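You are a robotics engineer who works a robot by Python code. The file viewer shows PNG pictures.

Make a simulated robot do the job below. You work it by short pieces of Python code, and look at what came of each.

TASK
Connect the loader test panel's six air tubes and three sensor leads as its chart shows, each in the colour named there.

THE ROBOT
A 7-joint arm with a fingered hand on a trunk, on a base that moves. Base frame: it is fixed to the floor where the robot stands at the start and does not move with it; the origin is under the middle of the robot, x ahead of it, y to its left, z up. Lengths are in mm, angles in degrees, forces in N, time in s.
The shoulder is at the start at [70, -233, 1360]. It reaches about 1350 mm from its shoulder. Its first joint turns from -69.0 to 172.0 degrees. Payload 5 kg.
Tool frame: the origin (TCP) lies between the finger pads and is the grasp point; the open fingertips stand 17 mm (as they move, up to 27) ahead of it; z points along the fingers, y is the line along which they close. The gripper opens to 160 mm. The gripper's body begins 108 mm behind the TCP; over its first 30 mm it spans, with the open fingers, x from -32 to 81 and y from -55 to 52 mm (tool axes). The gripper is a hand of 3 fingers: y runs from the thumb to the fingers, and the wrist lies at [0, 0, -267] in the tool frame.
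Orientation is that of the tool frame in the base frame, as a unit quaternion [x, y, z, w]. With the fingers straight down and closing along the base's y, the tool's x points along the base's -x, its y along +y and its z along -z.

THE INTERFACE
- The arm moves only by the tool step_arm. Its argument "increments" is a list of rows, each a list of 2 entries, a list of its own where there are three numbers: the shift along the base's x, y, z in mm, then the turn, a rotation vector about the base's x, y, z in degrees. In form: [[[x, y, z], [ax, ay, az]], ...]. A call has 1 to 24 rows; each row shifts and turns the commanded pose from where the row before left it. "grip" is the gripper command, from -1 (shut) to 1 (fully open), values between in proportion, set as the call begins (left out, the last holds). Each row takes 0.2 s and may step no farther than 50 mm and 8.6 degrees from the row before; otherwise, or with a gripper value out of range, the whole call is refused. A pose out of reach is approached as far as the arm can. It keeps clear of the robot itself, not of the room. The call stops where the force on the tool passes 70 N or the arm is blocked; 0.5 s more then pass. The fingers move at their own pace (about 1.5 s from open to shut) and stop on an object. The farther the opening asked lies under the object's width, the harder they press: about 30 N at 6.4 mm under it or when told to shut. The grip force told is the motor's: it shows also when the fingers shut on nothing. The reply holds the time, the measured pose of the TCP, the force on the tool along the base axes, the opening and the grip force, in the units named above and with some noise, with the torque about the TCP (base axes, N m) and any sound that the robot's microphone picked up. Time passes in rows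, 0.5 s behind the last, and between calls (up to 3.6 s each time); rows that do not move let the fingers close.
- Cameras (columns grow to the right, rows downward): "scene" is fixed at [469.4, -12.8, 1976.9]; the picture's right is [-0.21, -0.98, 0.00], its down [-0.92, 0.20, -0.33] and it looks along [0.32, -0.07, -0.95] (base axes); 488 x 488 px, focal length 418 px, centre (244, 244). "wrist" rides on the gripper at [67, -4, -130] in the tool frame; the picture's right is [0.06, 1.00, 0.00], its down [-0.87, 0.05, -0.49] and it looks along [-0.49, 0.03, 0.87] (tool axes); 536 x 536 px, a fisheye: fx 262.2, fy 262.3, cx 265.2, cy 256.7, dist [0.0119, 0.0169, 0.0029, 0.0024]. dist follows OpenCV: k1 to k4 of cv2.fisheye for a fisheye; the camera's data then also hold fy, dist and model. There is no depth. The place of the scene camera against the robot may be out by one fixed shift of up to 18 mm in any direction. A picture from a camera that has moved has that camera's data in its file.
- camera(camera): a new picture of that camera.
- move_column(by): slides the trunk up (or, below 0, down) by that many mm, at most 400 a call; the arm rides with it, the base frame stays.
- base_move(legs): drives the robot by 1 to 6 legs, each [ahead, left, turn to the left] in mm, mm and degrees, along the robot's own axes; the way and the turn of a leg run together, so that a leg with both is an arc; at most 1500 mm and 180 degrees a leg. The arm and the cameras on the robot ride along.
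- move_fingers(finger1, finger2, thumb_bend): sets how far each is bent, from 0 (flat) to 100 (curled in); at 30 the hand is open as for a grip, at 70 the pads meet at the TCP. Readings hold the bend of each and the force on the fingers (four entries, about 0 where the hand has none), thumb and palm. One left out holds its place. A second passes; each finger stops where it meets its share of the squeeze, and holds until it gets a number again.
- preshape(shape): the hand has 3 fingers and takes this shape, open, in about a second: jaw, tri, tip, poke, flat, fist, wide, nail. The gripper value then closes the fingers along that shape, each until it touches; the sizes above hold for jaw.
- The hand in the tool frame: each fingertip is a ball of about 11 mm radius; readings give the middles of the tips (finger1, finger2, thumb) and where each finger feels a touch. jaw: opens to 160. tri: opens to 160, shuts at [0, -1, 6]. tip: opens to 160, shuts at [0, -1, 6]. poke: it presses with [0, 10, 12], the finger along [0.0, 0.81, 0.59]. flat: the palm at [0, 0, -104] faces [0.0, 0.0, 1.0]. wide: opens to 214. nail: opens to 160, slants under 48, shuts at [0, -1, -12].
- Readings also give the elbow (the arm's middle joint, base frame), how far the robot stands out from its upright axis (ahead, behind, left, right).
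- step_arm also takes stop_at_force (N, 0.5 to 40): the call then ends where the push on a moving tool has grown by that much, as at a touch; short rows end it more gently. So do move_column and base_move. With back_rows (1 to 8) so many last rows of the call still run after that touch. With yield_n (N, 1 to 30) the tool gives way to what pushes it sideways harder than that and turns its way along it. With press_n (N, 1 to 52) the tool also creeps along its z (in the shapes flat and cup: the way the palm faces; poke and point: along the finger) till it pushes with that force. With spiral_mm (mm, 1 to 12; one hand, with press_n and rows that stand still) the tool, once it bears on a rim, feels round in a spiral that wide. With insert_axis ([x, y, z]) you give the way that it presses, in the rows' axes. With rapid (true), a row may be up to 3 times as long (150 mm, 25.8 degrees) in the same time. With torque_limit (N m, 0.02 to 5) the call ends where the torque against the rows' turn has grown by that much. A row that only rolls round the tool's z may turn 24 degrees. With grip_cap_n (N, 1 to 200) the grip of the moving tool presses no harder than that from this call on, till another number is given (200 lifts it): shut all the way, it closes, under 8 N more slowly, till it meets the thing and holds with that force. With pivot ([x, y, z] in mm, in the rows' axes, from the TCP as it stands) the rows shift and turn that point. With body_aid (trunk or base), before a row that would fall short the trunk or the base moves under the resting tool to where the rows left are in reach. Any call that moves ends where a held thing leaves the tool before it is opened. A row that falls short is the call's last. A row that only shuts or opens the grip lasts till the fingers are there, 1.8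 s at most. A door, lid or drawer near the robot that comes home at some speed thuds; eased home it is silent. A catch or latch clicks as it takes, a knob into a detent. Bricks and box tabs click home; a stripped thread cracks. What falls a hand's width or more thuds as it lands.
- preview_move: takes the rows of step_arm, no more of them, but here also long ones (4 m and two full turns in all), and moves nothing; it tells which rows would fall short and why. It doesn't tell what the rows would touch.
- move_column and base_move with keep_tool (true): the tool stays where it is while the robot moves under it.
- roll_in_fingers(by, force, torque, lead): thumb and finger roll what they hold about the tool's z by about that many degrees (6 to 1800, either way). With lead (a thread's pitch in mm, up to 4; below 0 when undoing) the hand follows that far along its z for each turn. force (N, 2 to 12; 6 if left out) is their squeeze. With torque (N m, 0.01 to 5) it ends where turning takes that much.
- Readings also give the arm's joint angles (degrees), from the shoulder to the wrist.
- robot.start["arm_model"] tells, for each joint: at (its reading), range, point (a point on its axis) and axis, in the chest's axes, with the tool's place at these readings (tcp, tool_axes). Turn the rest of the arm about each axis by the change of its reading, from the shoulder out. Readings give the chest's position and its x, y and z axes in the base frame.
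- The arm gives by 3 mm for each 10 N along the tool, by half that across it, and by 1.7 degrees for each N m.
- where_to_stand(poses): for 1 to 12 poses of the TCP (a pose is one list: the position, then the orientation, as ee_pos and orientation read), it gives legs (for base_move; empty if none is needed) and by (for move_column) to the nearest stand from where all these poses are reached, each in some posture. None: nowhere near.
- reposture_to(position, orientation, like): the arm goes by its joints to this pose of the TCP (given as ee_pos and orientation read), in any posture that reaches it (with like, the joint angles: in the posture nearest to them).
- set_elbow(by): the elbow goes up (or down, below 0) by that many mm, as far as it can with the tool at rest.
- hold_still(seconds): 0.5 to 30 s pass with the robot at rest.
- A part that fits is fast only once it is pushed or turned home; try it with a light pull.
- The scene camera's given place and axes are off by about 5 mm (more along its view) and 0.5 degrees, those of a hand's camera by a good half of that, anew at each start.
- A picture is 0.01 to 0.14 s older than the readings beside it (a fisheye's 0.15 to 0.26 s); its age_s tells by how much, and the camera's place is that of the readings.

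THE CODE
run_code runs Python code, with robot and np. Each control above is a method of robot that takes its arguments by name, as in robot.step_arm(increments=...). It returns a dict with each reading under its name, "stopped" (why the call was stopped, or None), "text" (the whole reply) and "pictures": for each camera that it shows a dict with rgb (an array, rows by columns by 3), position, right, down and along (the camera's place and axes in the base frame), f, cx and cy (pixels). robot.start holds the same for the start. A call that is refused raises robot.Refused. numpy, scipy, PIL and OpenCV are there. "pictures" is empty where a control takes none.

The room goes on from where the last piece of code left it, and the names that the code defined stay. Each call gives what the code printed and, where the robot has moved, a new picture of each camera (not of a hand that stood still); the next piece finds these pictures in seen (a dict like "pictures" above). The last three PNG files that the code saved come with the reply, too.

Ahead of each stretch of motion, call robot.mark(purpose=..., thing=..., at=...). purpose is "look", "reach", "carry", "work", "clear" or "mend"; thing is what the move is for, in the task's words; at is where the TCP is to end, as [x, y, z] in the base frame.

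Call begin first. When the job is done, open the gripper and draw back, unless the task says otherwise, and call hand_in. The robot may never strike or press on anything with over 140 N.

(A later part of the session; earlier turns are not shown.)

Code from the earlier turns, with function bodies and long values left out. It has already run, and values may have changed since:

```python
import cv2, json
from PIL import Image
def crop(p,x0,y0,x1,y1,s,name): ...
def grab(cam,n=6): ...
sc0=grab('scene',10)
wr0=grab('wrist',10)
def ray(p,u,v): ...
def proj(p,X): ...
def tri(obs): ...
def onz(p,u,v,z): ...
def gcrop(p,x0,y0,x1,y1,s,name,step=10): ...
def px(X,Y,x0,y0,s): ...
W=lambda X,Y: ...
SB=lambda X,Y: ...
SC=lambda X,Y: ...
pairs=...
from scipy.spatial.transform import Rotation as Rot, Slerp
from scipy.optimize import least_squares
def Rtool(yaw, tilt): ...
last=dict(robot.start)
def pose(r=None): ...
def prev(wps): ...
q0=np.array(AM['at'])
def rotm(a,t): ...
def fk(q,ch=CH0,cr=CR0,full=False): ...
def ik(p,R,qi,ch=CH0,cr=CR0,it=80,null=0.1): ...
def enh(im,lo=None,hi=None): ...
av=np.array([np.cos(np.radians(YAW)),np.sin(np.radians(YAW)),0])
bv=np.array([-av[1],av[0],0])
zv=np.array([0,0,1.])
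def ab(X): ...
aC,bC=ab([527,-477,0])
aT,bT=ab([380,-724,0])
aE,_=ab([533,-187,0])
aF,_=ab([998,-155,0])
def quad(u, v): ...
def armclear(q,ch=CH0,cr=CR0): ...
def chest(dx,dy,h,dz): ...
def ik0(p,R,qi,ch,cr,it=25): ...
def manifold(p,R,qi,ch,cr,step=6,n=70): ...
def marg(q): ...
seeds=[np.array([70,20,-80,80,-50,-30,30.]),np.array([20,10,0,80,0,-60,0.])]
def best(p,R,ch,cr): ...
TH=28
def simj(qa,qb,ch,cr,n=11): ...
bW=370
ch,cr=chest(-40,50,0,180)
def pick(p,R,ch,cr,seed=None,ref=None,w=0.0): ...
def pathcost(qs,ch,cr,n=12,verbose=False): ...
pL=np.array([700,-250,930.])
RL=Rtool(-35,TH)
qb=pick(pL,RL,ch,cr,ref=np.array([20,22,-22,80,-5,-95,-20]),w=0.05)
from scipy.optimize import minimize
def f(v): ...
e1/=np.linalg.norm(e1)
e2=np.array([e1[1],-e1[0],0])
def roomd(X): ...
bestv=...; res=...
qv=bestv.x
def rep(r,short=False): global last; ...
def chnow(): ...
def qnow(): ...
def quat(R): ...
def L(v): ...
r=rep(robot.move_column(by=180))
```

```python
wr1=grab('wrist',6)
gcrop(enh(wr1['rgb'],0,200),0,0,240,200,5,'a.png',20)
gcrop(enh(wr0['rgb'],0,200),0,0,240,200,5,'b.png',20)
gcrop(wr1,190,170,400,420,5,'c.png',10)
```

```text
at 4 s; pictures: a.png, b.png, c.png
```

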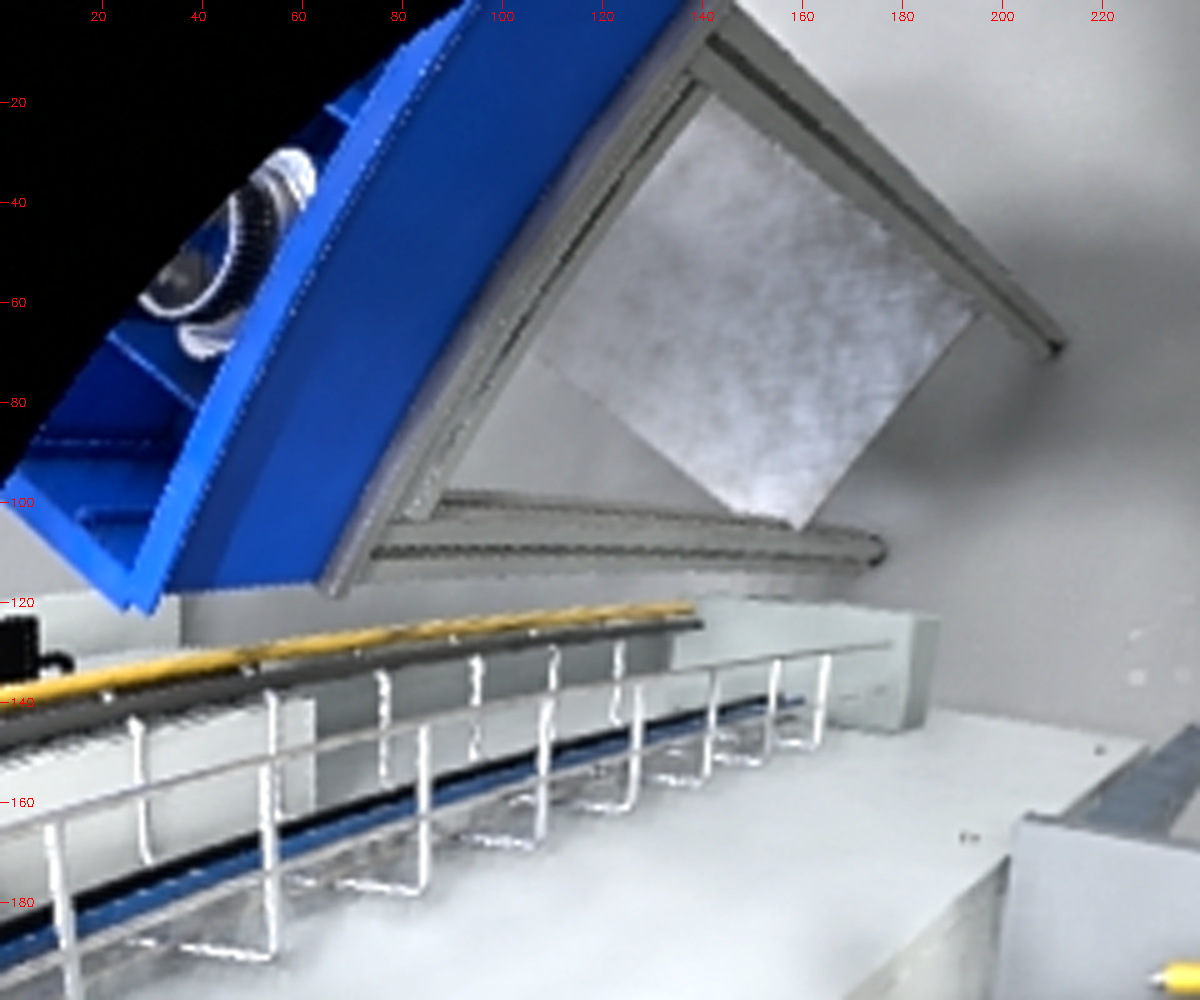

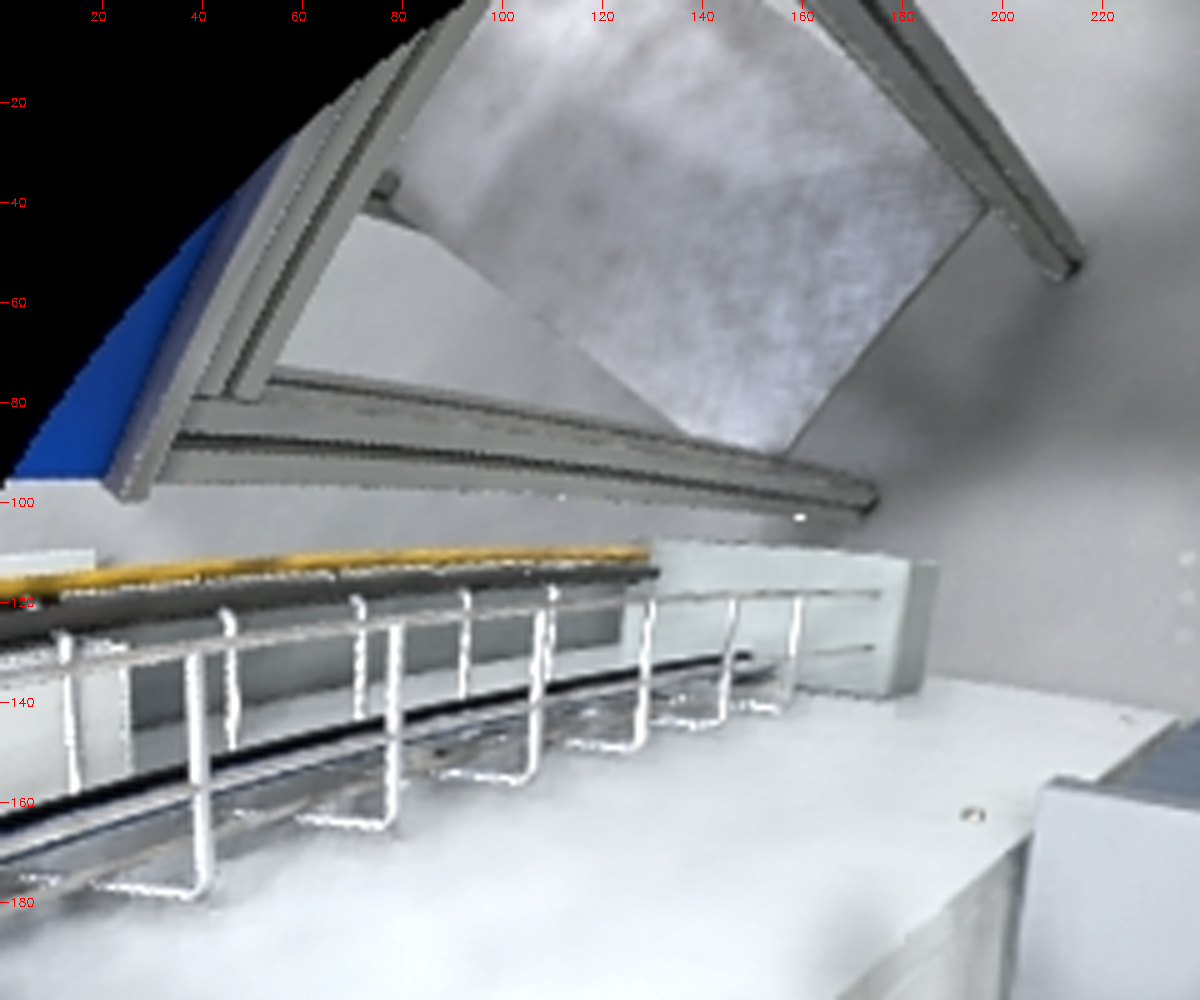

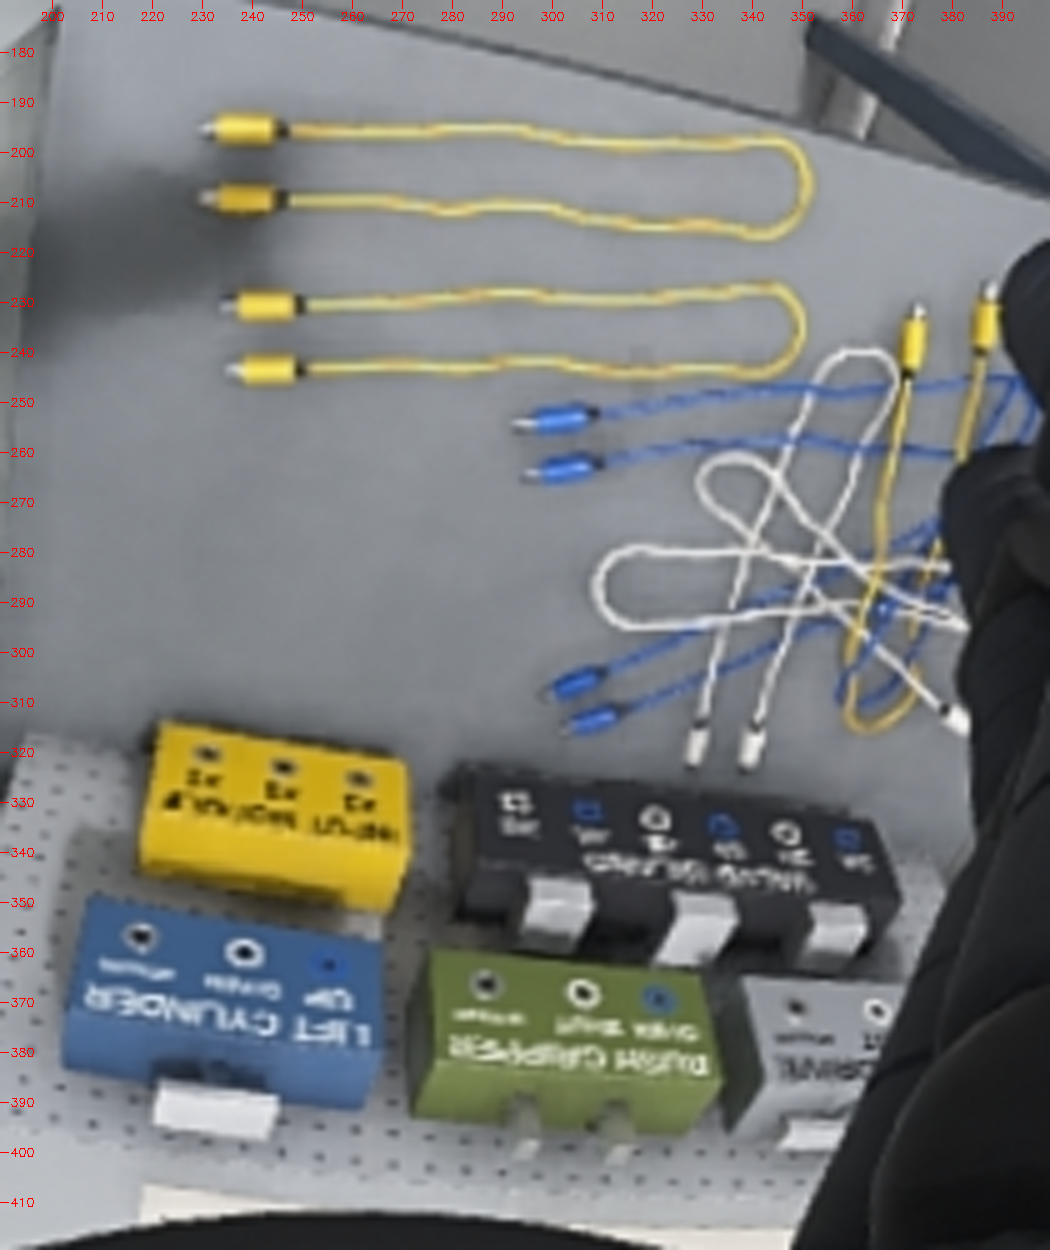

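```python
C,e=tri([(wr0,24.5,99.5),(wr1,66,118.5)]); print('plate corner',C,e)
o,d=ray(wr1,30,122); t=np.linalg.norm((C-o)[:2])/np.linalg.norm(d[:2]); print('rim corner',o+d*t)
zr=(o+d*t)[2]
for uv in [(30,122),(60,55),(95,0)]: print('rim',onz(wr1,*uv,zr))
for uv in [(66,118),(140,0)]: print('plate',onz(wr1,*uv,C[2]))
W1=lambda X,Y:px(X,Y,190,170,5)
obs1={'y1':W1(247,129),'y2':W1(246,199),'y3':W1(265,306),'y4':W1(268,370),'b1':W1(557,419),'b2':W1(566,468),'b3':W1(576,684),'b4':W1(593,719),'w1':W1(696,746),'w2':W1(753,747),
'X3':W1(207,754),'X2':W1(284,767),'X1':W1(359,778),'3B':W1(516,803),'3A':W1(586,811),'2B':W1(655,819),'2A':W1(722,826),'LS':W1(141,936),'GS':W1(486,985),'Gshut':W1(583,993)}
for k,(a,b) in pairs.items():
    X,e=tri([(wr0,*a),(wr1,*obs1[k])]); print(k,X,np.round(e,1))
```

```text
plate corner [ 336.8 -804.6  870. ] [0.6064705039837108, 0.6064705039835437]
rim corner [ 335.5 -804.5  996.4]
rim [ 335.5 -804.5  996.4]
rim [ 212.7 -704.1  996.4]
rim [ 119.4 -621.9  996.4]
plate [ 335.  -804.1  870. ]
plate [  75.5 -590.2  870. ]
y1 [ 559.3 -349.8  825.2] [0.5 0.5]
y2 [ 597.4 -349.4  824.2] [0.4 0.4]
y3 [ 654.9 -337.4  829.4] [0.7 0.7]
y4 [ 697.5 -335.3  819.6] [0.9 0.9]
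b1 [ 709.9 -175.2  835.1] [1.1 1.1]
b2 [ 746.3 -164.9  827.4] [0. 0.]
b3 [ 915.7 -132.5  814.7] [0.5 0.5]
b4 [ 938.7 -118.8  823.1] [0.2 0.2]
w1 [961.9 -43.4 823.1] [0. 0.]
w2 [964.8  -1.3 820.9] [0.4 0.4]
X3 [ 941.8 -366.1  867.8] [1.1 1.1]
X2 [ 952.2 -318.6  864.9] [0.6 0.6]
X1 [ 955.1 -270.8  868.2] [0.9 0.9]
3B [ 975.2 -168.3  865.5] [1.2 1.2]
3A [ 978.6 -122.5  868.7] [0.7 0.7]
2B [985.8 -74.6 868.4] [0.8 0.8]
2A [992.7 -26.6 868.5] [0.7 0.7]
LS [ 941.6 -388.  1016.6] [0.8 0.8]
GS [ 968.5 -198.5 1018.6] [0.8 0.8]
Gshut [ 976.  -142.8 1018.7] [0.4 0.4]
at 4 s; pictures: none, as the robot has not moved
```

```python
def adj(p,dt,dr,frame=None):
    # dt, dr in the camera's own axes (right, down, along)
    B=np.array([p['right'],p['down'],p['along']]).T
    U,_,Vt=np.linalg.svd(B); B=U@Vt
    B2=B@Rot.from_rotvec(dr,degrees=True).as_matrix()
    q=dict(p); q['position']=np.array(p['position'])+B@dt; q['right'],q['down'],q['along']=B2.T
    return q
names=list(pairs); 
X0=np.array([tri([(wr0,*pairs[k][0]),(sc0,*pairs[k][1])])[0] for k in names])
def resid(x):
    s=adj(sc0,x[0:3],x[3:6]); w0=adj(wr0,x[6:9],x[9:12]+x[12:15]); w1=adj(wr1,x[6:9],x[9:12]+x[15:18]); X=x[18:].reshape(-1,3)
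    r=[x[0:3]/10,x[3:6]/0.5,x[6:9]/2.5,x[9:12]/0.3,x[12:18]/0.08]
    r.append(((proj(s,X)-[pairs[k][1] for k in names])/0.4).ravel())
    r.append(((proj(w0,X)-[pairs[k][0] for k in names])/0.4).ravel())
    r.append(((proj(w1,X)-[obs1[k] for k in names])/0.4).ravel())
    r.append((X[:10,2]-X[:10,2].mean())/0.5); r.append((X[10:17,2]-X[10:17,2].mean())/0.5); r.append((X[17:,2]-X[17:,2].mean())/0.5)
    a,b=ab(X[10:]); r.append((a-a.mean())/3)
    return np.concatenate(r)
sol=least_squares(resid,np.r_[np.zeros(18),X0.ravel()])
print(sol.cost,np.round(sol.x[:18],2).tolist())
for k,X in zip(names,sol.x[18:].reshape(-1,3)): print(k,X,np.round(ab(X),1))
```

```text
10.615904478107412 [8.3, 4.44, -4.11, -0.18, 0.5, 0.03, 0.41, 0.33, 0.37, 0.16, 0.16, -0.12, 0.01, -0.04, -0.02, 0.01, 0.05, 0.01]
y1 [ 560.2 -348.6  817.7] [ 605.1 -263. ]
y2 [ 598.6 -347.8  817.7] [ 643.  -256.6]
y3 [ 658.7 -335.4  817.7] [ 700.6 -235.6]
y4 [ 696.7 -333.1  817.7] [ 737.9 -227.8]
b1 [ 718.4 -167.5  817.6] [735.1 -60.7]
b2 [ 750.5 -159.8  817.7] [765.8 -48.5]
b3 [ 909.7 -131.3  817.7] [919.1   3. ]
b4 [ 941.1 -114.   817.7] [947.6  24.7]
w1 [962.5 -39.1 817.8] [957.9 102. ]
w2 [964.4   2.4 817.7] [953.7 143.3]
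X3 [ 943.5 -363.4  863.6] [ 986.4 -221.6]
X2 [ 950.7 -315.6  863.6] [ 986.6 -173.3]
X1 [ 957.7 -267.4  863.5] [ 986.5 -124.6]
3B [ 973.3 -165.4  863.7] [987.  -21.5]
3A [ 980.5 -117.8  863.6] [987.2  26.7]
2B [987.6 -69.7 863.6] [987.2  75.3]
2A [994.7 -21.5 863.6] [987.2 124. ]
LS [ 939.1 -385.1 1016.2] [ 985.3 -243.8]
GS [ 968.1 -195.4 1016.3] [986.2 -51.9]
Gshut [ 976.3 -139.7 1016.2] [986.2   4.4]
at 4 s; pictures: none, as the robot has not moved
```

```python
SCadj=(sol.x[0:3].copy(),sol.x[3:6].copy()); WRadj=(sol.x[6:9].copy(),sol.x[9:12].copy())
aF=986.
def roomd(X):
    a,b=ab(X); z=X[...,2]; D=X-np.array([84,-570,0.])
    u=D@e1; v=D@e2
    st=np.sqrt(np.maximum(-u,0)**2+np.maximum(-v,0)**2+np.maximum(z-1010,0)**2)
    return np.stack([bW-b,quad(a-aC,bC-b),quad(a-aT,bT-b),quad(a-aE+25,812-z),aF-a,st]).min(0)
scA=adj(sc0,*SCadj)
ZP=818.
# plug tip and tail pixels in the enlarged scene picture
pl={'y1':((1188,662),(1116,678)),'y2':((1168,595),(1095,611)),'y3':((1114,495),(1046,514)),'y4':((1092,432),(1021,451)),
'b1':((803,449),(731,477)),'b2':((775,395),(712,428)),'b3':((660,143),(607,191)),'b4':((622,105),(565,148)),
'w1':((455,87),(472,149)),'w2':((388,92),(403,159)),'w3':((113,206),(178,228)),'w4':((62,303),(133,321)),'w5':((105,343),(172,343)),'w6':((113,434),(186,425)),
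'b5':((213,771),(223,688)),'b6':((293,775),(294,689)),'y5':((377,736),(354,661)),'y6':((448,690),(430,613))}
PL={}
for k,(t,e) in pl.items():
    T=onz(scA,*SC(*t),ZP); E=onz(scA,*SC(*e),ZP); d=T-E
    PL[k]=(E+d*0.45,np.degrees(np.arctan2(d[1],d[0]))); print(k,PL[k][0],round(PL[k][1]),round(np.linalg.norm(d)))
ch,cr=chnow()
def bestfam(p,R,ch,cr):
    ms=[]
    for s in seeds: ms+=manifold(np.array(p,float),R,s,ch,cr)
    out=[]
    for sel in (lambda q:q[2]>-75,lambda q:q[2]<=-75):
        c=[(min(marg(q),armclear(q,ch,cr)/3),q) for q in ms if sel(q) and marg(q)>-10]
        if c:
            q=max(c,key=lambda t:t[0])[1]; out.append((q.round(0).tolist(),round(marg(q)),round(armclear(q,ch,cr))))
        else: out.append(None)
    return out
for k in ['y1','y2','y4','b1','b3']:
    for th in (22,28):
        print(k,th,bestfam(PL[k][0]+[0,0,5],Rtool(PL[k][1],th),ch,cr))
```

```text
y1 [ 559.9 -348.2  818. ] -90 42
y2 [ 597.9 -347.7  818. ] -90 43
y3 [ 657.8 -335.3  818. ] -87 41
y4 [ 696.  -332.3  818. ] -87 43
b1 [ 718.1 -167.   818. ] -81 45
b2 [ 750.3 -161.1  818. ] -74 42
b3 [ 910.6 -131.4  818. ] -58 44
b4 [ 941.4 -113.3  818. ] -63 44
w1 [962.  -39.9 818. ] 3 42
w2 [965.6   1.1 818. ] 1 45
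w3 [939.5 154.5 818. ] 59 42
w4 [886.8 189.8 818. ] 63 44
w5 [863.6 169.1 818. ] 78 39
w6 [811.2 169.9 818. ] 85 42
b5 [638.3 158.3 818. ] 164 45
b6 [628.5 118.5 818. ] 170 46
y5 [637.9  77.7 818. ] -173 43
y6 [654.8  33.3 818. ] -177 44
y1 22 [([-1.0, 22.0, -12.0, 106.0, -1.0, -106.0, 13.0], 9, 110), ([61.0, 46.0, -98.0, 100.0, -85.0, -37.0, 150.0], -1, 0)]
y1 28 [([2.0, 27.0, -20.0, 105.0, -2.0, -107.0, 21.0], 8, 71), ([68.0, 41.0, -110.0, 99.0, -86.0, -35.0, 158.0], -2, -7)]
y2 22 [([3.0, 21.0, -13.0, 102.0, -1.0, -105.0, 12.0], 10, 117), ([59.0, 44.0, -91.0, 95.0, -87.0, -38.0, 146.0], -3, -9)]
y2 28 [([6.0, 26.0, -20.0, 101.0, -2.0, -107.0, 20.0], 8, 85), ([89.0, 24.0, -148.0, 98.0, -59.0, -16.0, 165.0], -1, 6)]
y4 22 [([13.0, 19.0, -15.0, 91.0, -2.0, -103.0, 10.0], 12, 130), ([90.0, 24.0, -146.0, 87.0, -53.0, -8.0, 152.0], 1, 12)]
y4 28 [([15.0, 22.0, -23.0, 90.0, -4.0, -104.0, 18.0], 11, 128), ([87.0, 23.0, -142.0, 85.0, -62.0, -12.0, 154.0], 5, 24)]
b1 22 [([19.0, 14.0, -28.0, 88.0, -4.0, -105.0, 18.0], 10, 157), ([82.0, 18.0, -127.0, 82.0, -68.0, -15.0, 149.0], 16, 79)]
b1 28 [([22.0, 17.0, -39.0, 87.0, 4.0, -106.0, 18.0], 9, 148), ([82.0, 13.0, -132.0, 80.0, -71.0, -14.0, 154.0], 13, 127)]
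b3 22 [([34.0, 6.0, -31.0, 62.0, 13.0, -87.0, -21.0], 28, 68), ([78.0, 9.0, -123.0, 53.0, -61.0, -11.0, 108.0], 23, 68)]
b3 28 [([35.0, 8.0, -39.0, 63.0, 14.0, -87.0, -16.0], 28, 81), ([77.0, 7.0, -124.0, 53.0, -63.0, -17.0, 111.0], 21, 81)]
at 4 s; pictures: none, as the robot has not moved
```

```python
qs=qnow(); ch,cr=chnow()
pL=np.array([700,-270,950.]); RL=Rtool(-40,TH)
qb=pick(pL,RL,ch,cr,ref=np.array([15,20,-18,95,-5,-100,-20]),w=0.05); print(qb)
def f(v):
    mc,md,Ln,sink=pathcost([qs,v,qb],ch,cr,11)
    return Ln+10*max(0,85-mc)+5*max(0,md-100)+50*max(0,10-marg(v))+5*max(0,sink-10)+0.5*(np.abs(v-qs).max()+np.abs(qb-v).max())
bestv=None
for s in [qv,np.array([22.3,79.1,-28.6,133.7,-28.9,-34.2,17.9]),np.array([30,70,-50,130,-10,-40,20.])]:
    res=minimize(f,s,method='Powell',options={'maxiter':8,'xtol':0.5,'ftol':1e-3})
    print(res.fun,res.x,pathcost([qs,res.x,qb],ch,cr))
    if bestv is None or res.fun<bestv.fun: bestv=res
qv=bestv.x
simj(qs,qv,ch,cr,7); simj(qv,qb,ch,cr,7)
if pathcost([qs,qv,qb],ch,cr)[0]>60:
    robot.mark(purpose='reach',thing='yellow sensor lead plug',at=L(pL))
    pv,Rv=fk(qv,ch,cr)
    r=rep(robot.reposture_to(position=L(pv),orientation=quat(Rv),like=L(qv))); print(r['clock'],r['chest position'])
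```

```text
[  8.9  21.1 -15.9 111.   -4.2 -98.  -29. ]
905.6331162240635 [ 26.4  72.2 -66.8 133.   28.1 -32.5  31.2] (np.float64(64.43002252959265), np.float64(90.20545954861603), np.float64(627.0568674849536), 0)
1113.1661446339965 [ 15.3  65.4 -23.1 133.  -29.  -35.8  -4.1] (np.float64(50.17972251427514), np.float64(100.10190654330046), np.float64(703.694933274612), 0)
951.5525419821331 [ 24.5  69.7 -51.3 134.    0.6 -38.1  31. ] (np.float64(63.46399310956019), np.float64(93.23945412960533), np.float64(674.3244170470654), 0)
0.0 tcp [ 437. -286. 1340.] dev 0 z [ 0. -0. -1.] elbow [ 195. -592. 1892.] clear 151 tcpclear 211
0.17 tcp [ 482. -286. 1315.] dev 14 z [ 0.2  0.3 -0.9] elbow [ 131. -658. 1828.] clear 94 tcpclear 196
0.33 tcp [ 531. -283. 1299.] dev 31 z [ 0.4  0.5 -0.8] elbow [  84. -707. 1743.] clear 68 tcpclear 194
0.5 tcp [ 579. -280. 1285.] dev 49 z [ 0.6  0.5 -0.6] elbow [  59. -737. 1646.] clear 65 tcpclear 202
0.67 tcp [ 618. -274. 1264.] dev 56 z [ 0.8  0.5 -0.4] elbow [  60. -747. 1544.] clear 70 tcpclear 215
0.83 tcp [ 646. -254. 1229.] dev 42 z [ 0.9  0.4 -0.3] elbow [  86. -737. 1447.] clear 99 tcpclear 238
1.0 tcp [ 660. -215. 1181.] dev 0 z [ 0.9  0.3 -0.2] elbow [ 134. -709. 1363.] clear 146 tcpclear 278
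0.0 tcp [ 660. -215. 1181.] dev 0 z [ 0.9  0.3 -0.2] elbow [ 134. -709. 1363.] clear 146 tcpclear 278
0.17 tcp [ 707. -207. 1157.] dev 45 z [ 0.9  0.2 -0.3] elbow [ 158. -674. 1293.] clear 132 tcpclear 257
0.33 tcp [ 743. -210. 1131.] dev 76 z [ 0.9  0.1 -0.4] elbow [ 173. -629. 1226.] clear 124 tcpclear 221
0.5 tcp [ 764. -222. 1100.] dev 90 z [ 0.9 -0.1 -0.5] elbow [ 179. -576. 1164.] clear 88 tcpclear 198
0.67 tcp [ 765. -240. 1059.] dev 83 z [ 0.8 -0.2 -0.6] elbow [ 176. -515. 1108.] clear 65 tcpclear 194
0.83 tcp [ 745. -258. 1008.] dev 54 z [ 0.6 -0.3 -0.8] elbow [ 165. -449. 1061.] clear 79 tcpclear 196
1.0 tcp [ 700. -270.  950.] dev 0 z [ 0.4 -0.3 -0.9] elbow [ 147. -377. 1024.] clear 128 tcpclear 138
ee_pos [660.0, -214.8, 1181.9] | contact_force [-1.0, -0.1, -0.5] | moment [0.01, 0.01, 0.03] | opening 160.0 | grip_force 0.1 | joint angles [24.0, 71.5, -64.0, 133.5, 27.7, -32.9, 29.8] | elbow [127.5, -706.6, 1355.6]  
10.1 [-36.9, 41.2, 1539.8]
at 10 s; pictures: scene, wrist
```

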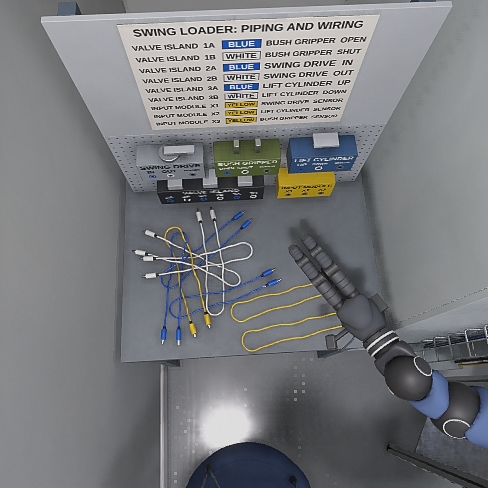

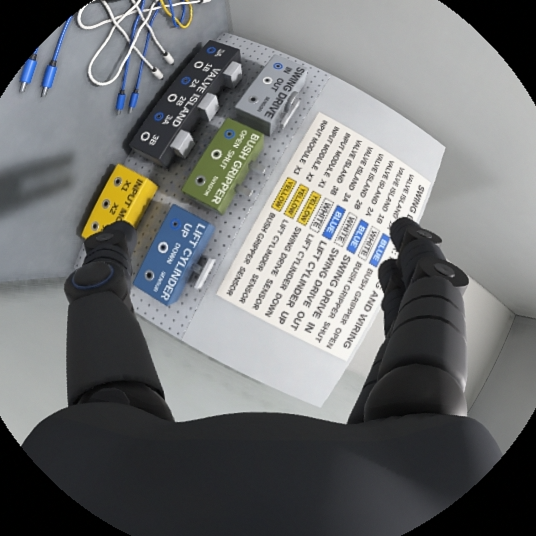

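```python
wr2=grab('wrist',8)
def rect(p,origin,ex,ey,w,h,s):
    # orthographic rectification: pixel (i,j) -> origin + ex*i/s + ey*j/s
    I,J=np.meshgrid(np.arange(int(w*s)),np.arange(int(h*s)))
    X=np.asarray(origin,float)+I[...,None]/s*np.asarray(ex)+J[...,None]/s*np.asarray(ey)
    uv=proj(p,X).astype(np.float32)
    return cv2.remap(p['rgb'],uv[...,0],uv[...,1],cv2.INTER_CUBIC)
w2=adj(wr2,*WRadj)
Image.fromarray(rect(w2,aF*av+300*bv+1100*zv,-bv,-zv,620,300,2.2)).save('a.png')
Image.fromarray(rect(w2,(aF+60)*av+300*bv+1480*zv,-bv,-zv,620,400,2)).save('b.png')
r=rep(robot.reposture_to(position=L(pL),orientation=quat(RL),like=L(qb))); print(r['clock'],r['chest position'])
wr3=grab('wrist',8)
```

```text
ee_pos [699.5, -269.4, 948.5] | contact_force [0.0, 0.2, 0.2] | moment [0.0, 0.0, 0.02] | opening 160.0 | grip_force 0.0 | joint angles [8.7, 21.2, -16.1, 111.7, -4.0, -98.2, -29.1] | elbow [141.9, -378.8, 1024.7]  
14.7 [-37.2, 44.2, 1537.8]
at 15 s; pictures: scene, wrist, a.png, b.png
```

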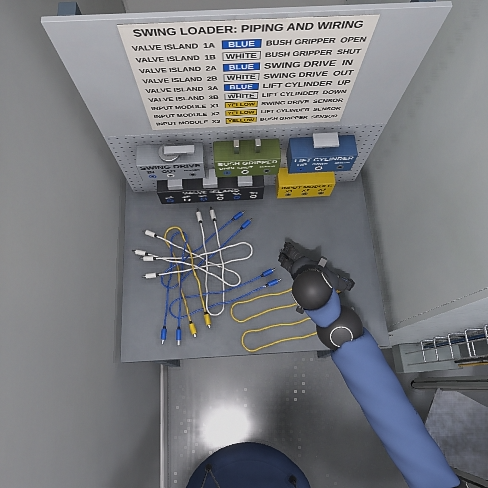

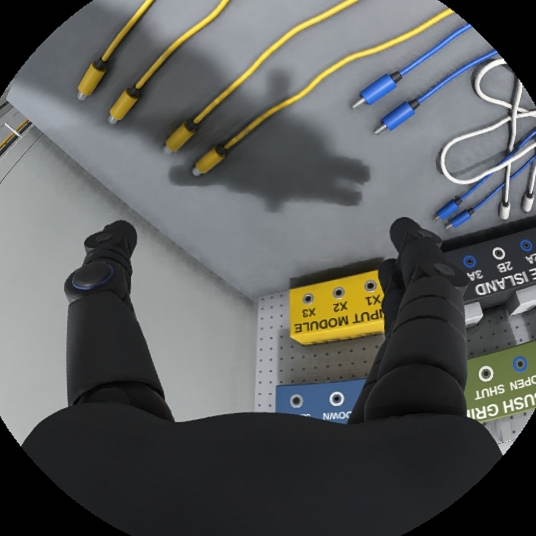

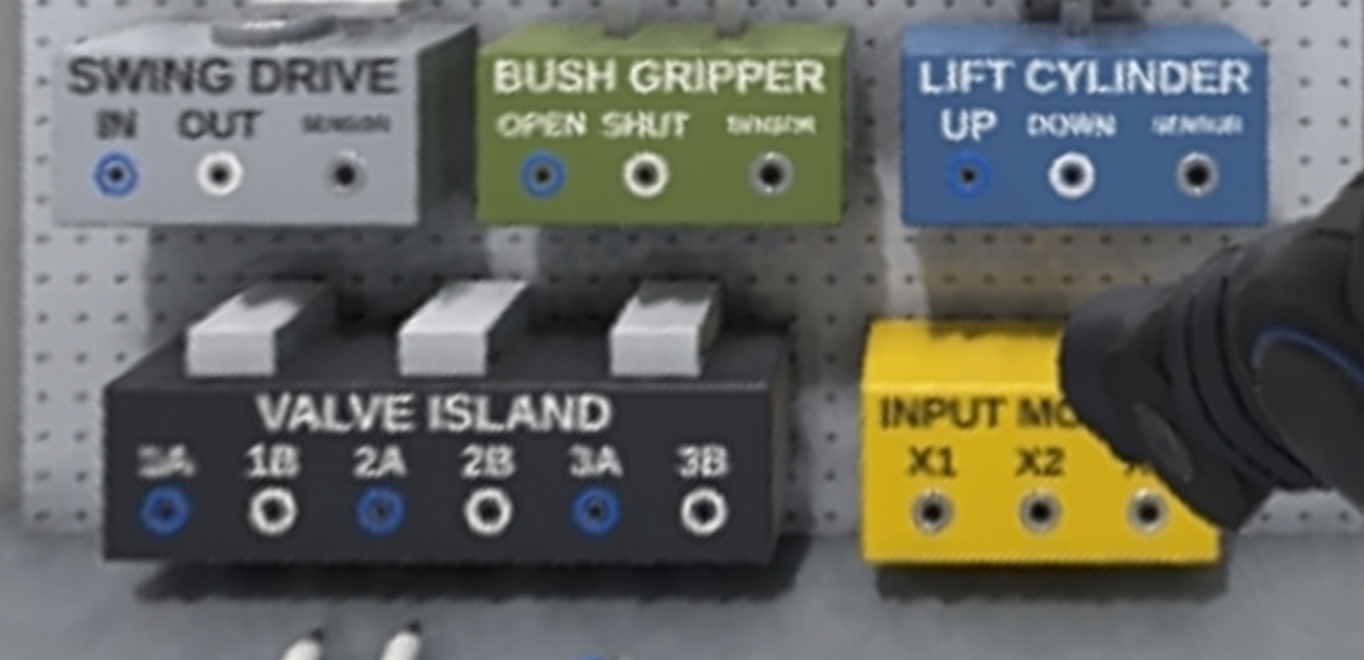

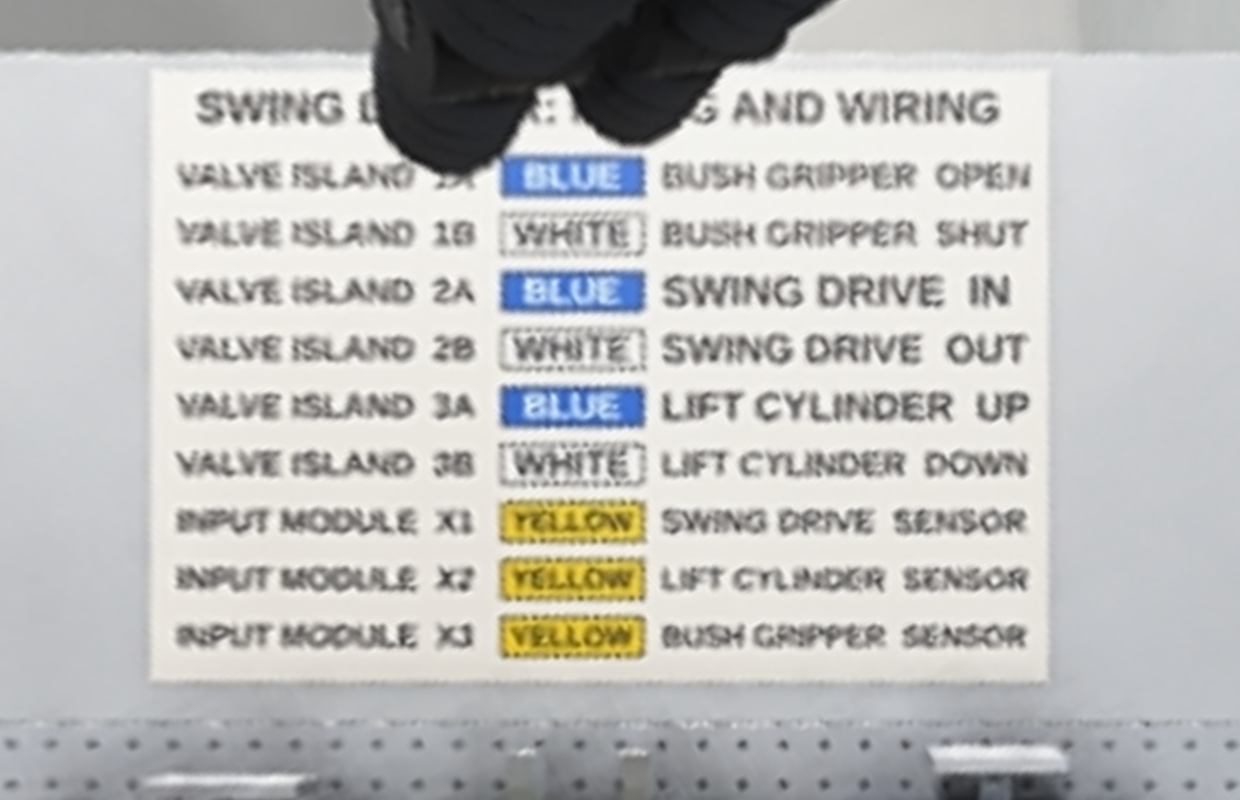

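```python
w3=adj(wr3,*WRadj)
gcrop(wr3,60,40,260,200,6,'a.png',10)
gcrop(wr3,330,40,536,300,5,'b.png',10)
Image.fromarray(rect(w3,np.array([790,-120,ZP]),np.array([0,-1.,0]),np.array([-1.,0,0]),280,260,4.5)).save('c.png')
print(wr3['position'],wr3['right'],wr3['down'],wr3['along'],last['orientation'],last['fingertips'])
```

```text
[ 604.7 -197.2 1032.7] [ 0.6  0.8 -0. ] [ 0.4 -0.3  0.8] [ 0.7 -0.5 -0.5] [0.331, 0.912, -0.081, 0.228] [[15.0, 89.8, 6.0], [-15.4, 90.3, 5.8], [0.1, -91.5, 5.5]]
at 15 s; pictures: a.png, b.png, c.png
```

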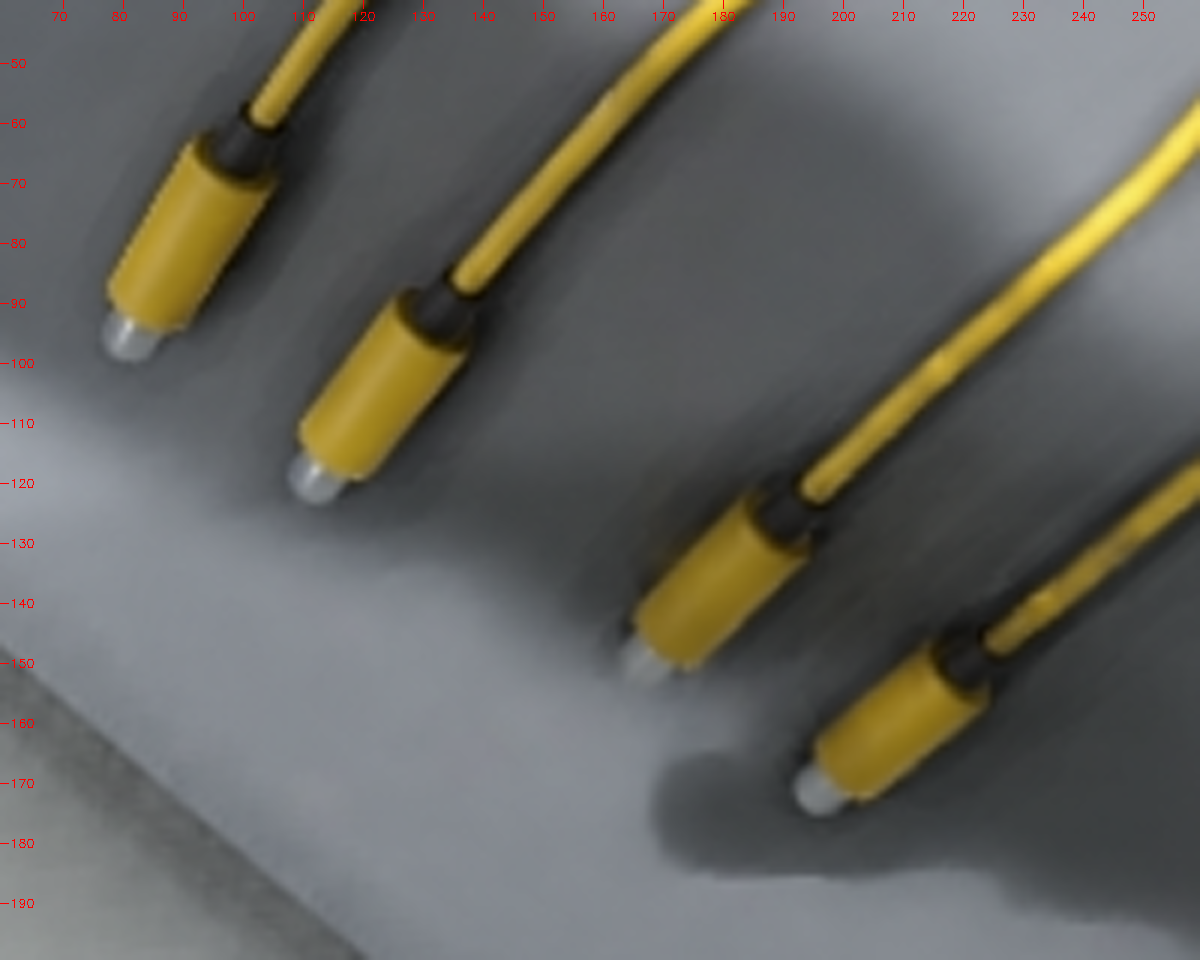

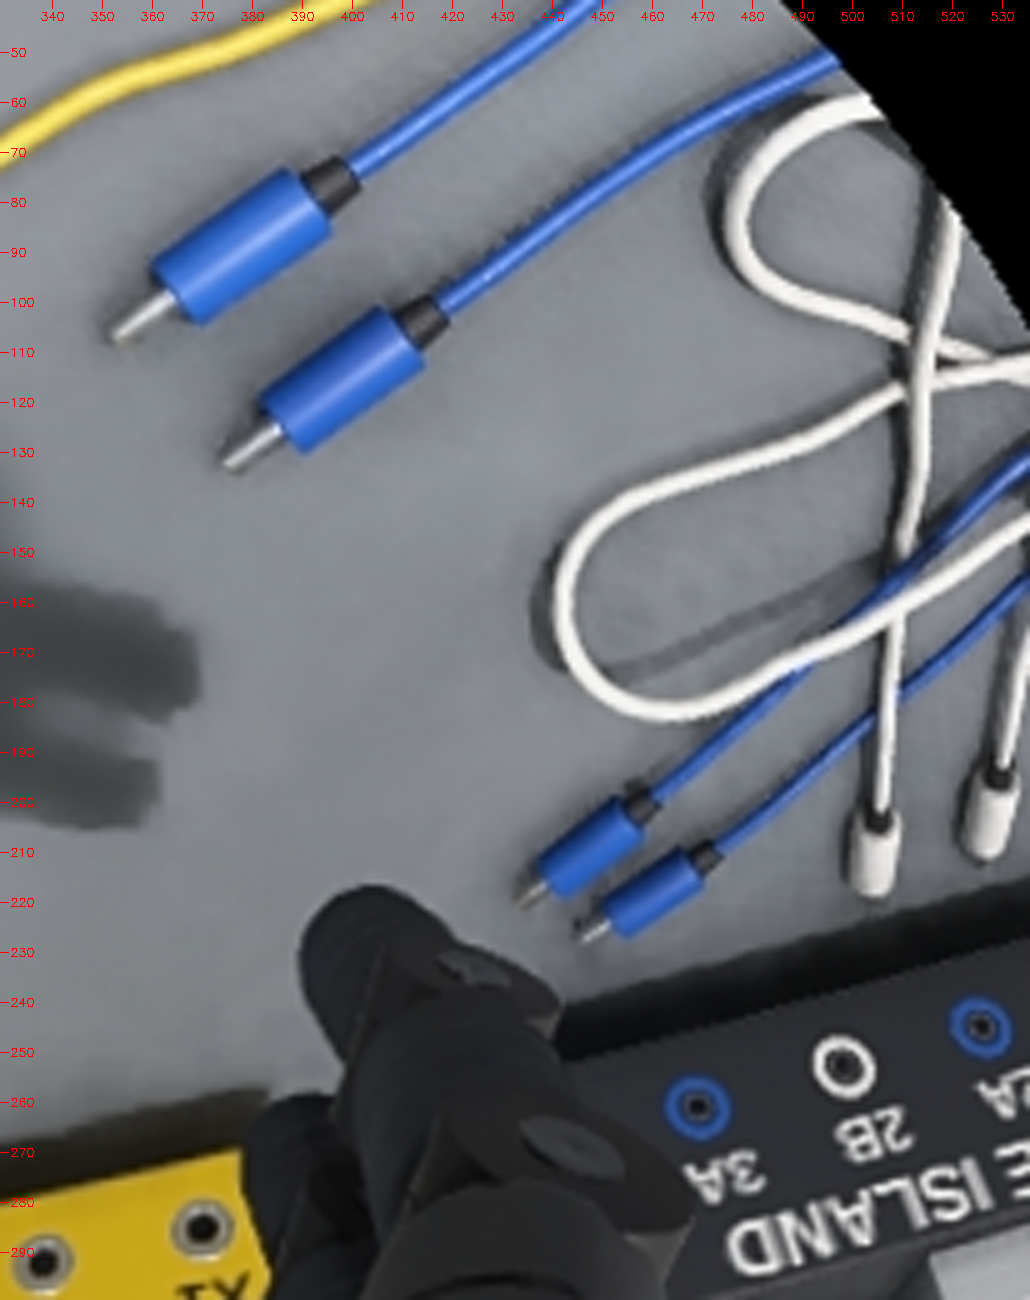

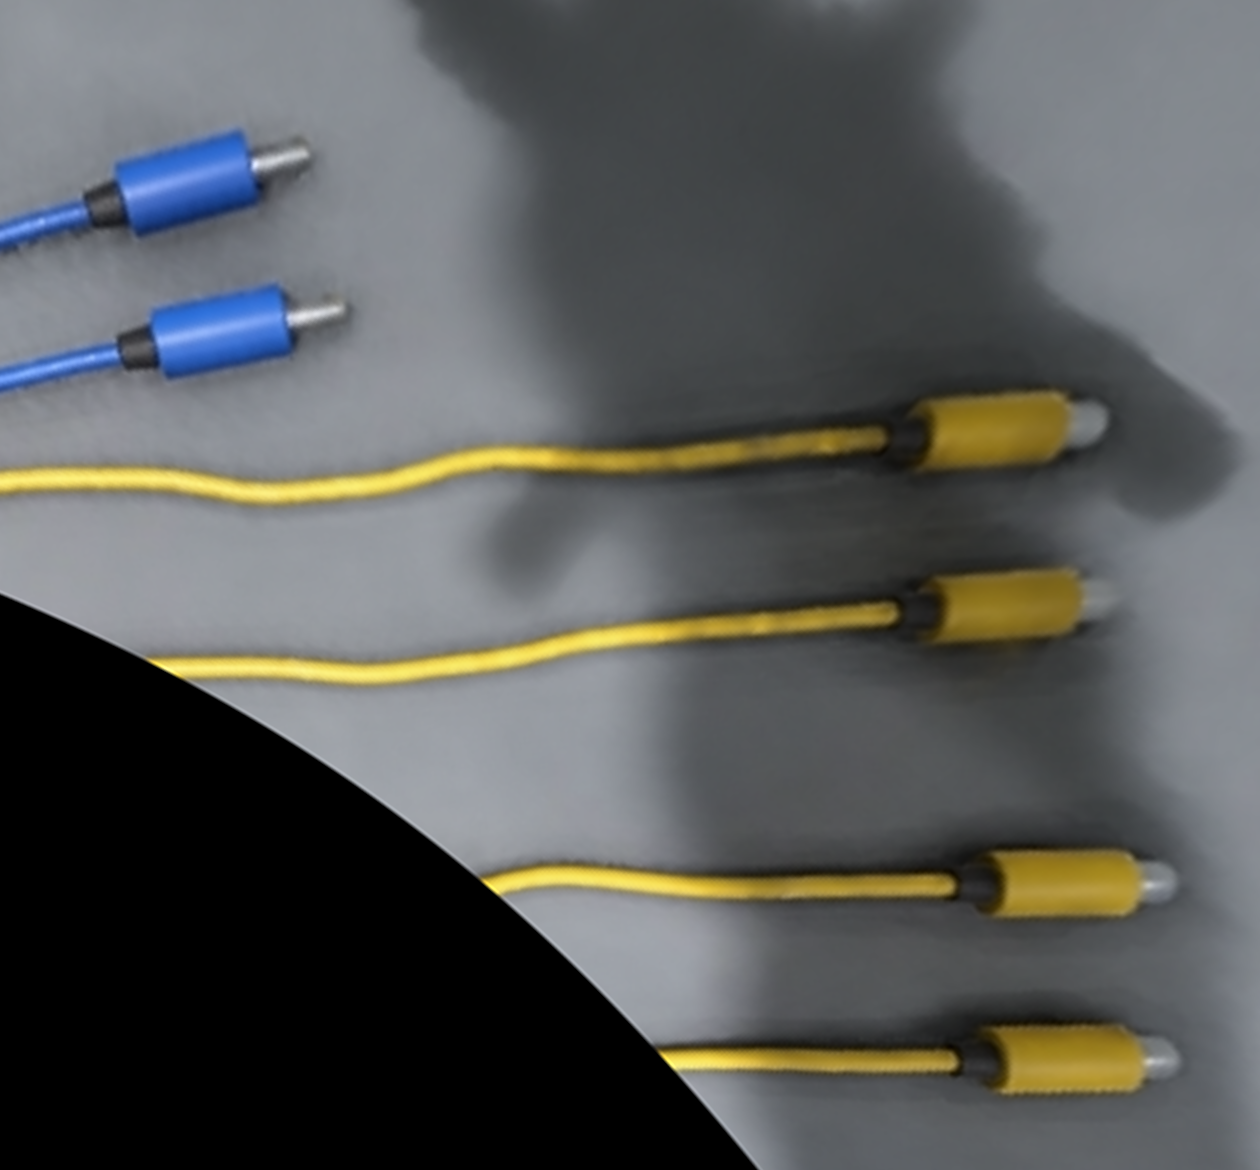

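```python
r=rep(robot.preshape(shape='nail')); print(r['text'])
```

```text
ee_pos [699.6, -269.5, 948.6] | contact_force [0.6, -0.5, -0.2] | moment [0.0, 0.0, -0.02] | opening 160.0 | grip_force 0.0 | joint angles [8.8, 21.2, -16.1, 111.7, -4.0, -98.2, -29.1] | elbow [141.9, -378.8, 1024.7]  
clock: 15.6
ee_pos: [699.6, -269.5, 948.6]
orientation: [0.331, 0.912, -0.081, 0.228]
contact_force: [0.6, -0.5, -0.2]
moment: [0.0, 0.0, -0.02]
opening: 160.0
grip_force: 0.0
shape: nail
bend: [30.0, 30.0, 30.0]
finger forces: [0.0, 0.0, 0.0, 0.0, 0.1, 0.1]
fingertips: [[15.0, 89.8, 6.0], [-15.4, 90.3, 5.8], [0.1, -91.5, 5.5]]
joint angles: [8.8, 21.2, -16.1, 111.7, -4.0, -98.2, -29.1]
elbow: [141.9, -378.8, 1024.7]
trunk travel left (down, up): [-930.0, 10.0]
robot x, y, heading: [-42.2, 47.6, 0.1]
stands out: [829.0, 280.0, 280.0, 518.0]
chest position: [-37.1, 44.0, 1537.8]
chest axes: [[1.0, -0.0001, -0.0029], [0.0001, 1.0, 0.0035], [0.0029, -0.0035, 1.0]]
at 16 s; pictures: scene, wrist
```

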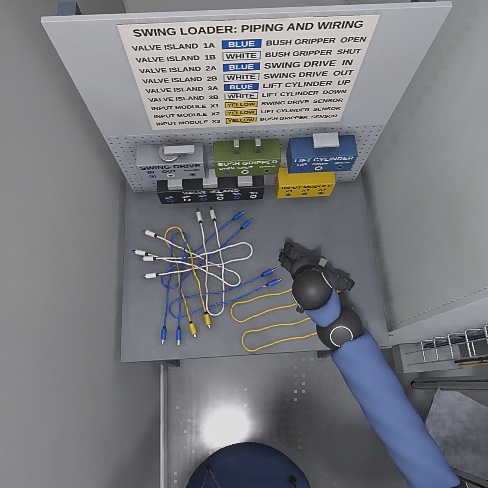

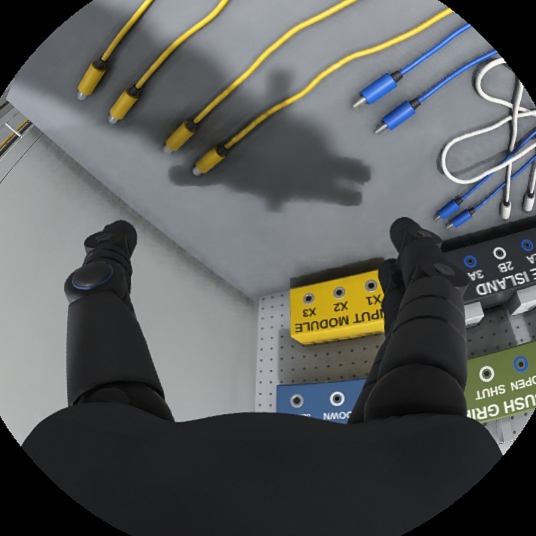

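```python
from scipy import ndimage as ndi
np.set_printoptions(precision=2,suppress=True)
PB={'1A':300-166/2.2,'1B':300-273/2.2,'2A':300-380/2.2,'2B':300-487/2.2,'3A':300-595/2.2,'3B':300-704/2.2,'X1':300-932/2.2,'X2':300-1040/2.2,'X3':300-1147/2.2,
'Sin':300-116/2.2,'Sout':300-219/2.2,'SS':300-344/2.2,'Gopen':300-542/2.2,'Gshut':300-646/2.2,'GS':300-771/2.2,'Lup':300-968/2.2,'Ldown':300-1072/2.2,'LS':300-1197/2.2}
LOW=['1A','1B','2A','2B','3A','3B','X1','X2','X3']
PORT={k:aF*av+b*bv+zv*(1100-(511 if k in LOW else 175)/2.2) for k,b in PB.items()}
def sample(p,X):
    uv=proj(p,X); sh=uv.shape[:-1]; uv=uv.reshape(-1,2)
    im=p['rgb'].astype(np.float32)
    return np.stack([ndi.map_coordinates(im[...,c],[uv[:,1],uv[:,0]],order=1,mode='nearest') for c in range(3)],-1).reshape(*sh,3)
def findport(p,X,srch=5,rmax=11.5):
    rr=np.arange(1,rmax,0.75); tt=np.linspace(0,2*np.pi,32,endpoint=False)
    off=(rr[:,None,None]*(np.cos(tt)[None,:,None]*bv+np.sin(tt)[None,:,None]*zv))
    def cost(D):
        D=np.atleast_2d(D)
        S=sample(p,X+D[:,0,None,None,None]*bv+D[:,1,None,None,None]*zv+off[None])
        m=S.mean(2,keepdims=True)
        return ((S-m)**2).mean((1,2,3))/(((S-S.mean((1,2),keepdims=True))**2).mean((1,2,3))+1)
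    g=np.array([(i,j) for i in np.arange(-srch,srch+.1,1) for j in np.arange(-srch,srch+.1,1)])
    d=g[np.argmin(cost(g))]
    for st in (0.3,0.08):
        g=d+np.array([(i,j) for i in range(-3,4) for j in range(-3,4)])*st; c=cost(g); d=g[np.argmin(c)]
    Y=X+d[0]*bv+d[1]*zv
    return proj(p,Y),d,c.min()
PICS={'w0':wr0,'w1':wr1,'w2':wr2,'w3':wr3}
OBS=[]
for n,p in list(PICS.items())+[('sc',sc0)]:
    q=adj(p,*(SCadj if n=='sc' else WRadj)); s=''
    for k,X in PORT.items():
        uv=proj(q,X)
        if not(8<uv[0]<528 and 8<uv[1]<528): continue
        uv,d,c=findport(q,X,7)
        s+=' %s(%.1f,%.1f|%.2f)'%(k,d[0],d[1],c)
        if c<0.3: OBS.append((n,k,uv))
    print(n,s)
```

```text
w0  1A(5.5,-3.1|0.56) 1B(-4.5,-8.1|0.52) 2A(-3.7,-2.8|0.15) 2B(-2.8,-3.4|0.04) 3A(-2.8,-2.8|0.10) 3B(-1.6,-3.2|0.07) X1(-0.9,-3.5|0.03) X2(-0.3,-3.3|0.03) X3(0.2,-3.6|0.04) Sin(-6.1,1.5|0.43) Sout(-8.1,-8.1|0.75) SS(-8.1,-7.6|0.48) Gopen(8.1,6.3|0.44) Gshut(-1.1,-4.1|0.02) GS(-0.8,-4.1|0.63) Lup(3.0,8.1|0.42) Ldown(8.1,8.1|0.48) LS(0.7,-4.5|0.09)
w1  1A(-5.4,-3.3|0.33) 1B(-4.9,-1.6|0.31) 2A(-2.8,-8.1|0.47) 2B(-4.6,-2.5|0.30) 3A(-3.6,-2.2|0.26) 3B(-3.1,-2.4|0.34) X1(-2.2,-3.1|0.02) X2(-1.5,-3.3|0.02) X3(-0.9,-3.6|0.04) Sin(-4.0,-2.9|0.53) Sout(-4.8,-3.4|0.04) SS(-4.2,-4.6|0.05) Gopen(-3.2,-4.1|0.07) Gshut(-2.3,-4.2|0.03) GS(-1.7,-4.1|0.11) Lup(-1.5,-4.2|0.04) Ldown(-0.5,-4.4|0.02) LS(-0.5,-4.0|0.09)
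w2  1A(0.6,0.3|0.10) 1B(0.1,0.4|0.04) 2A(-0.2,0.4|0.10) 2B(-0.6,0.2|0.02) 3A(-0.2,0.1|0.09) 3B(0.3,0.2|0.02) X1(-0.2,-0.3|0.03) X2(0.1,-0.2|0.02) X3(-0.4,-0.3|0.04) Sin(0.1,0.3|0.04) Sout(-0.1,0.4|0.01) SS(-0.3,0.2|0.03) Gopen(-0.1,0.1|0.04) Gshut(0.3,0.4|0.01) GS(0.0,0.5|0.05) Lup(-0.2,0.0|0.03) Ldown(0.2,0.2|0.01) LS(-0.1,0.3|0.04)
w3  2A(-4.3,1.1|0.03) 2B(-4.6,1.0|0.02) 3A(-4.4,0.9|0.02) 3B(-1.7,-3.7|0.49) X1(-4.6,0.4|0.03) X2(-4.8,0.2|0.04) X3(-5.4,0.3|0.05) Gopen(-3.8,1.3|0.03) Gshut(-3.5,1.5|0.01) GS(-8.1,6.6|0.61) Lup(-7.1,-0.4|0.55) Ldown(-4.4,1.4|0.01) LS(-5.1,1.4|0.02)
sc  1A(-8.1,-3.4|0.31) 1B(2.9,2.1|0.26) 2A(2.3,2.3|0.34) 2B(-3.2,-2.0|0.20) 3A(-2.4,-2.1|0.19) 3B(-1.6,-1.4|0.17) X1(-1.2,-3.3|0.09) X2(-0.4,-3.5|0.09) X3(-0.3,-4.9|0.07) Sin(-5.1,-1.1|0.16) Sout(-4.4,-1.7|0.12) SS(-4.4,-2.8|0.03) Gopen(-2.9,-4.0|0.24) Gshut(-2.2,-4.0|0.11) GS(-2.0,-4.7|0.09) Lup(-1.5,-6.7|0.08) Ldown(-0.8,-5.5|0.17) LS(-0.6,-6.7|0.10)
at 16 s; pictures: none, as the robot has not moved
```

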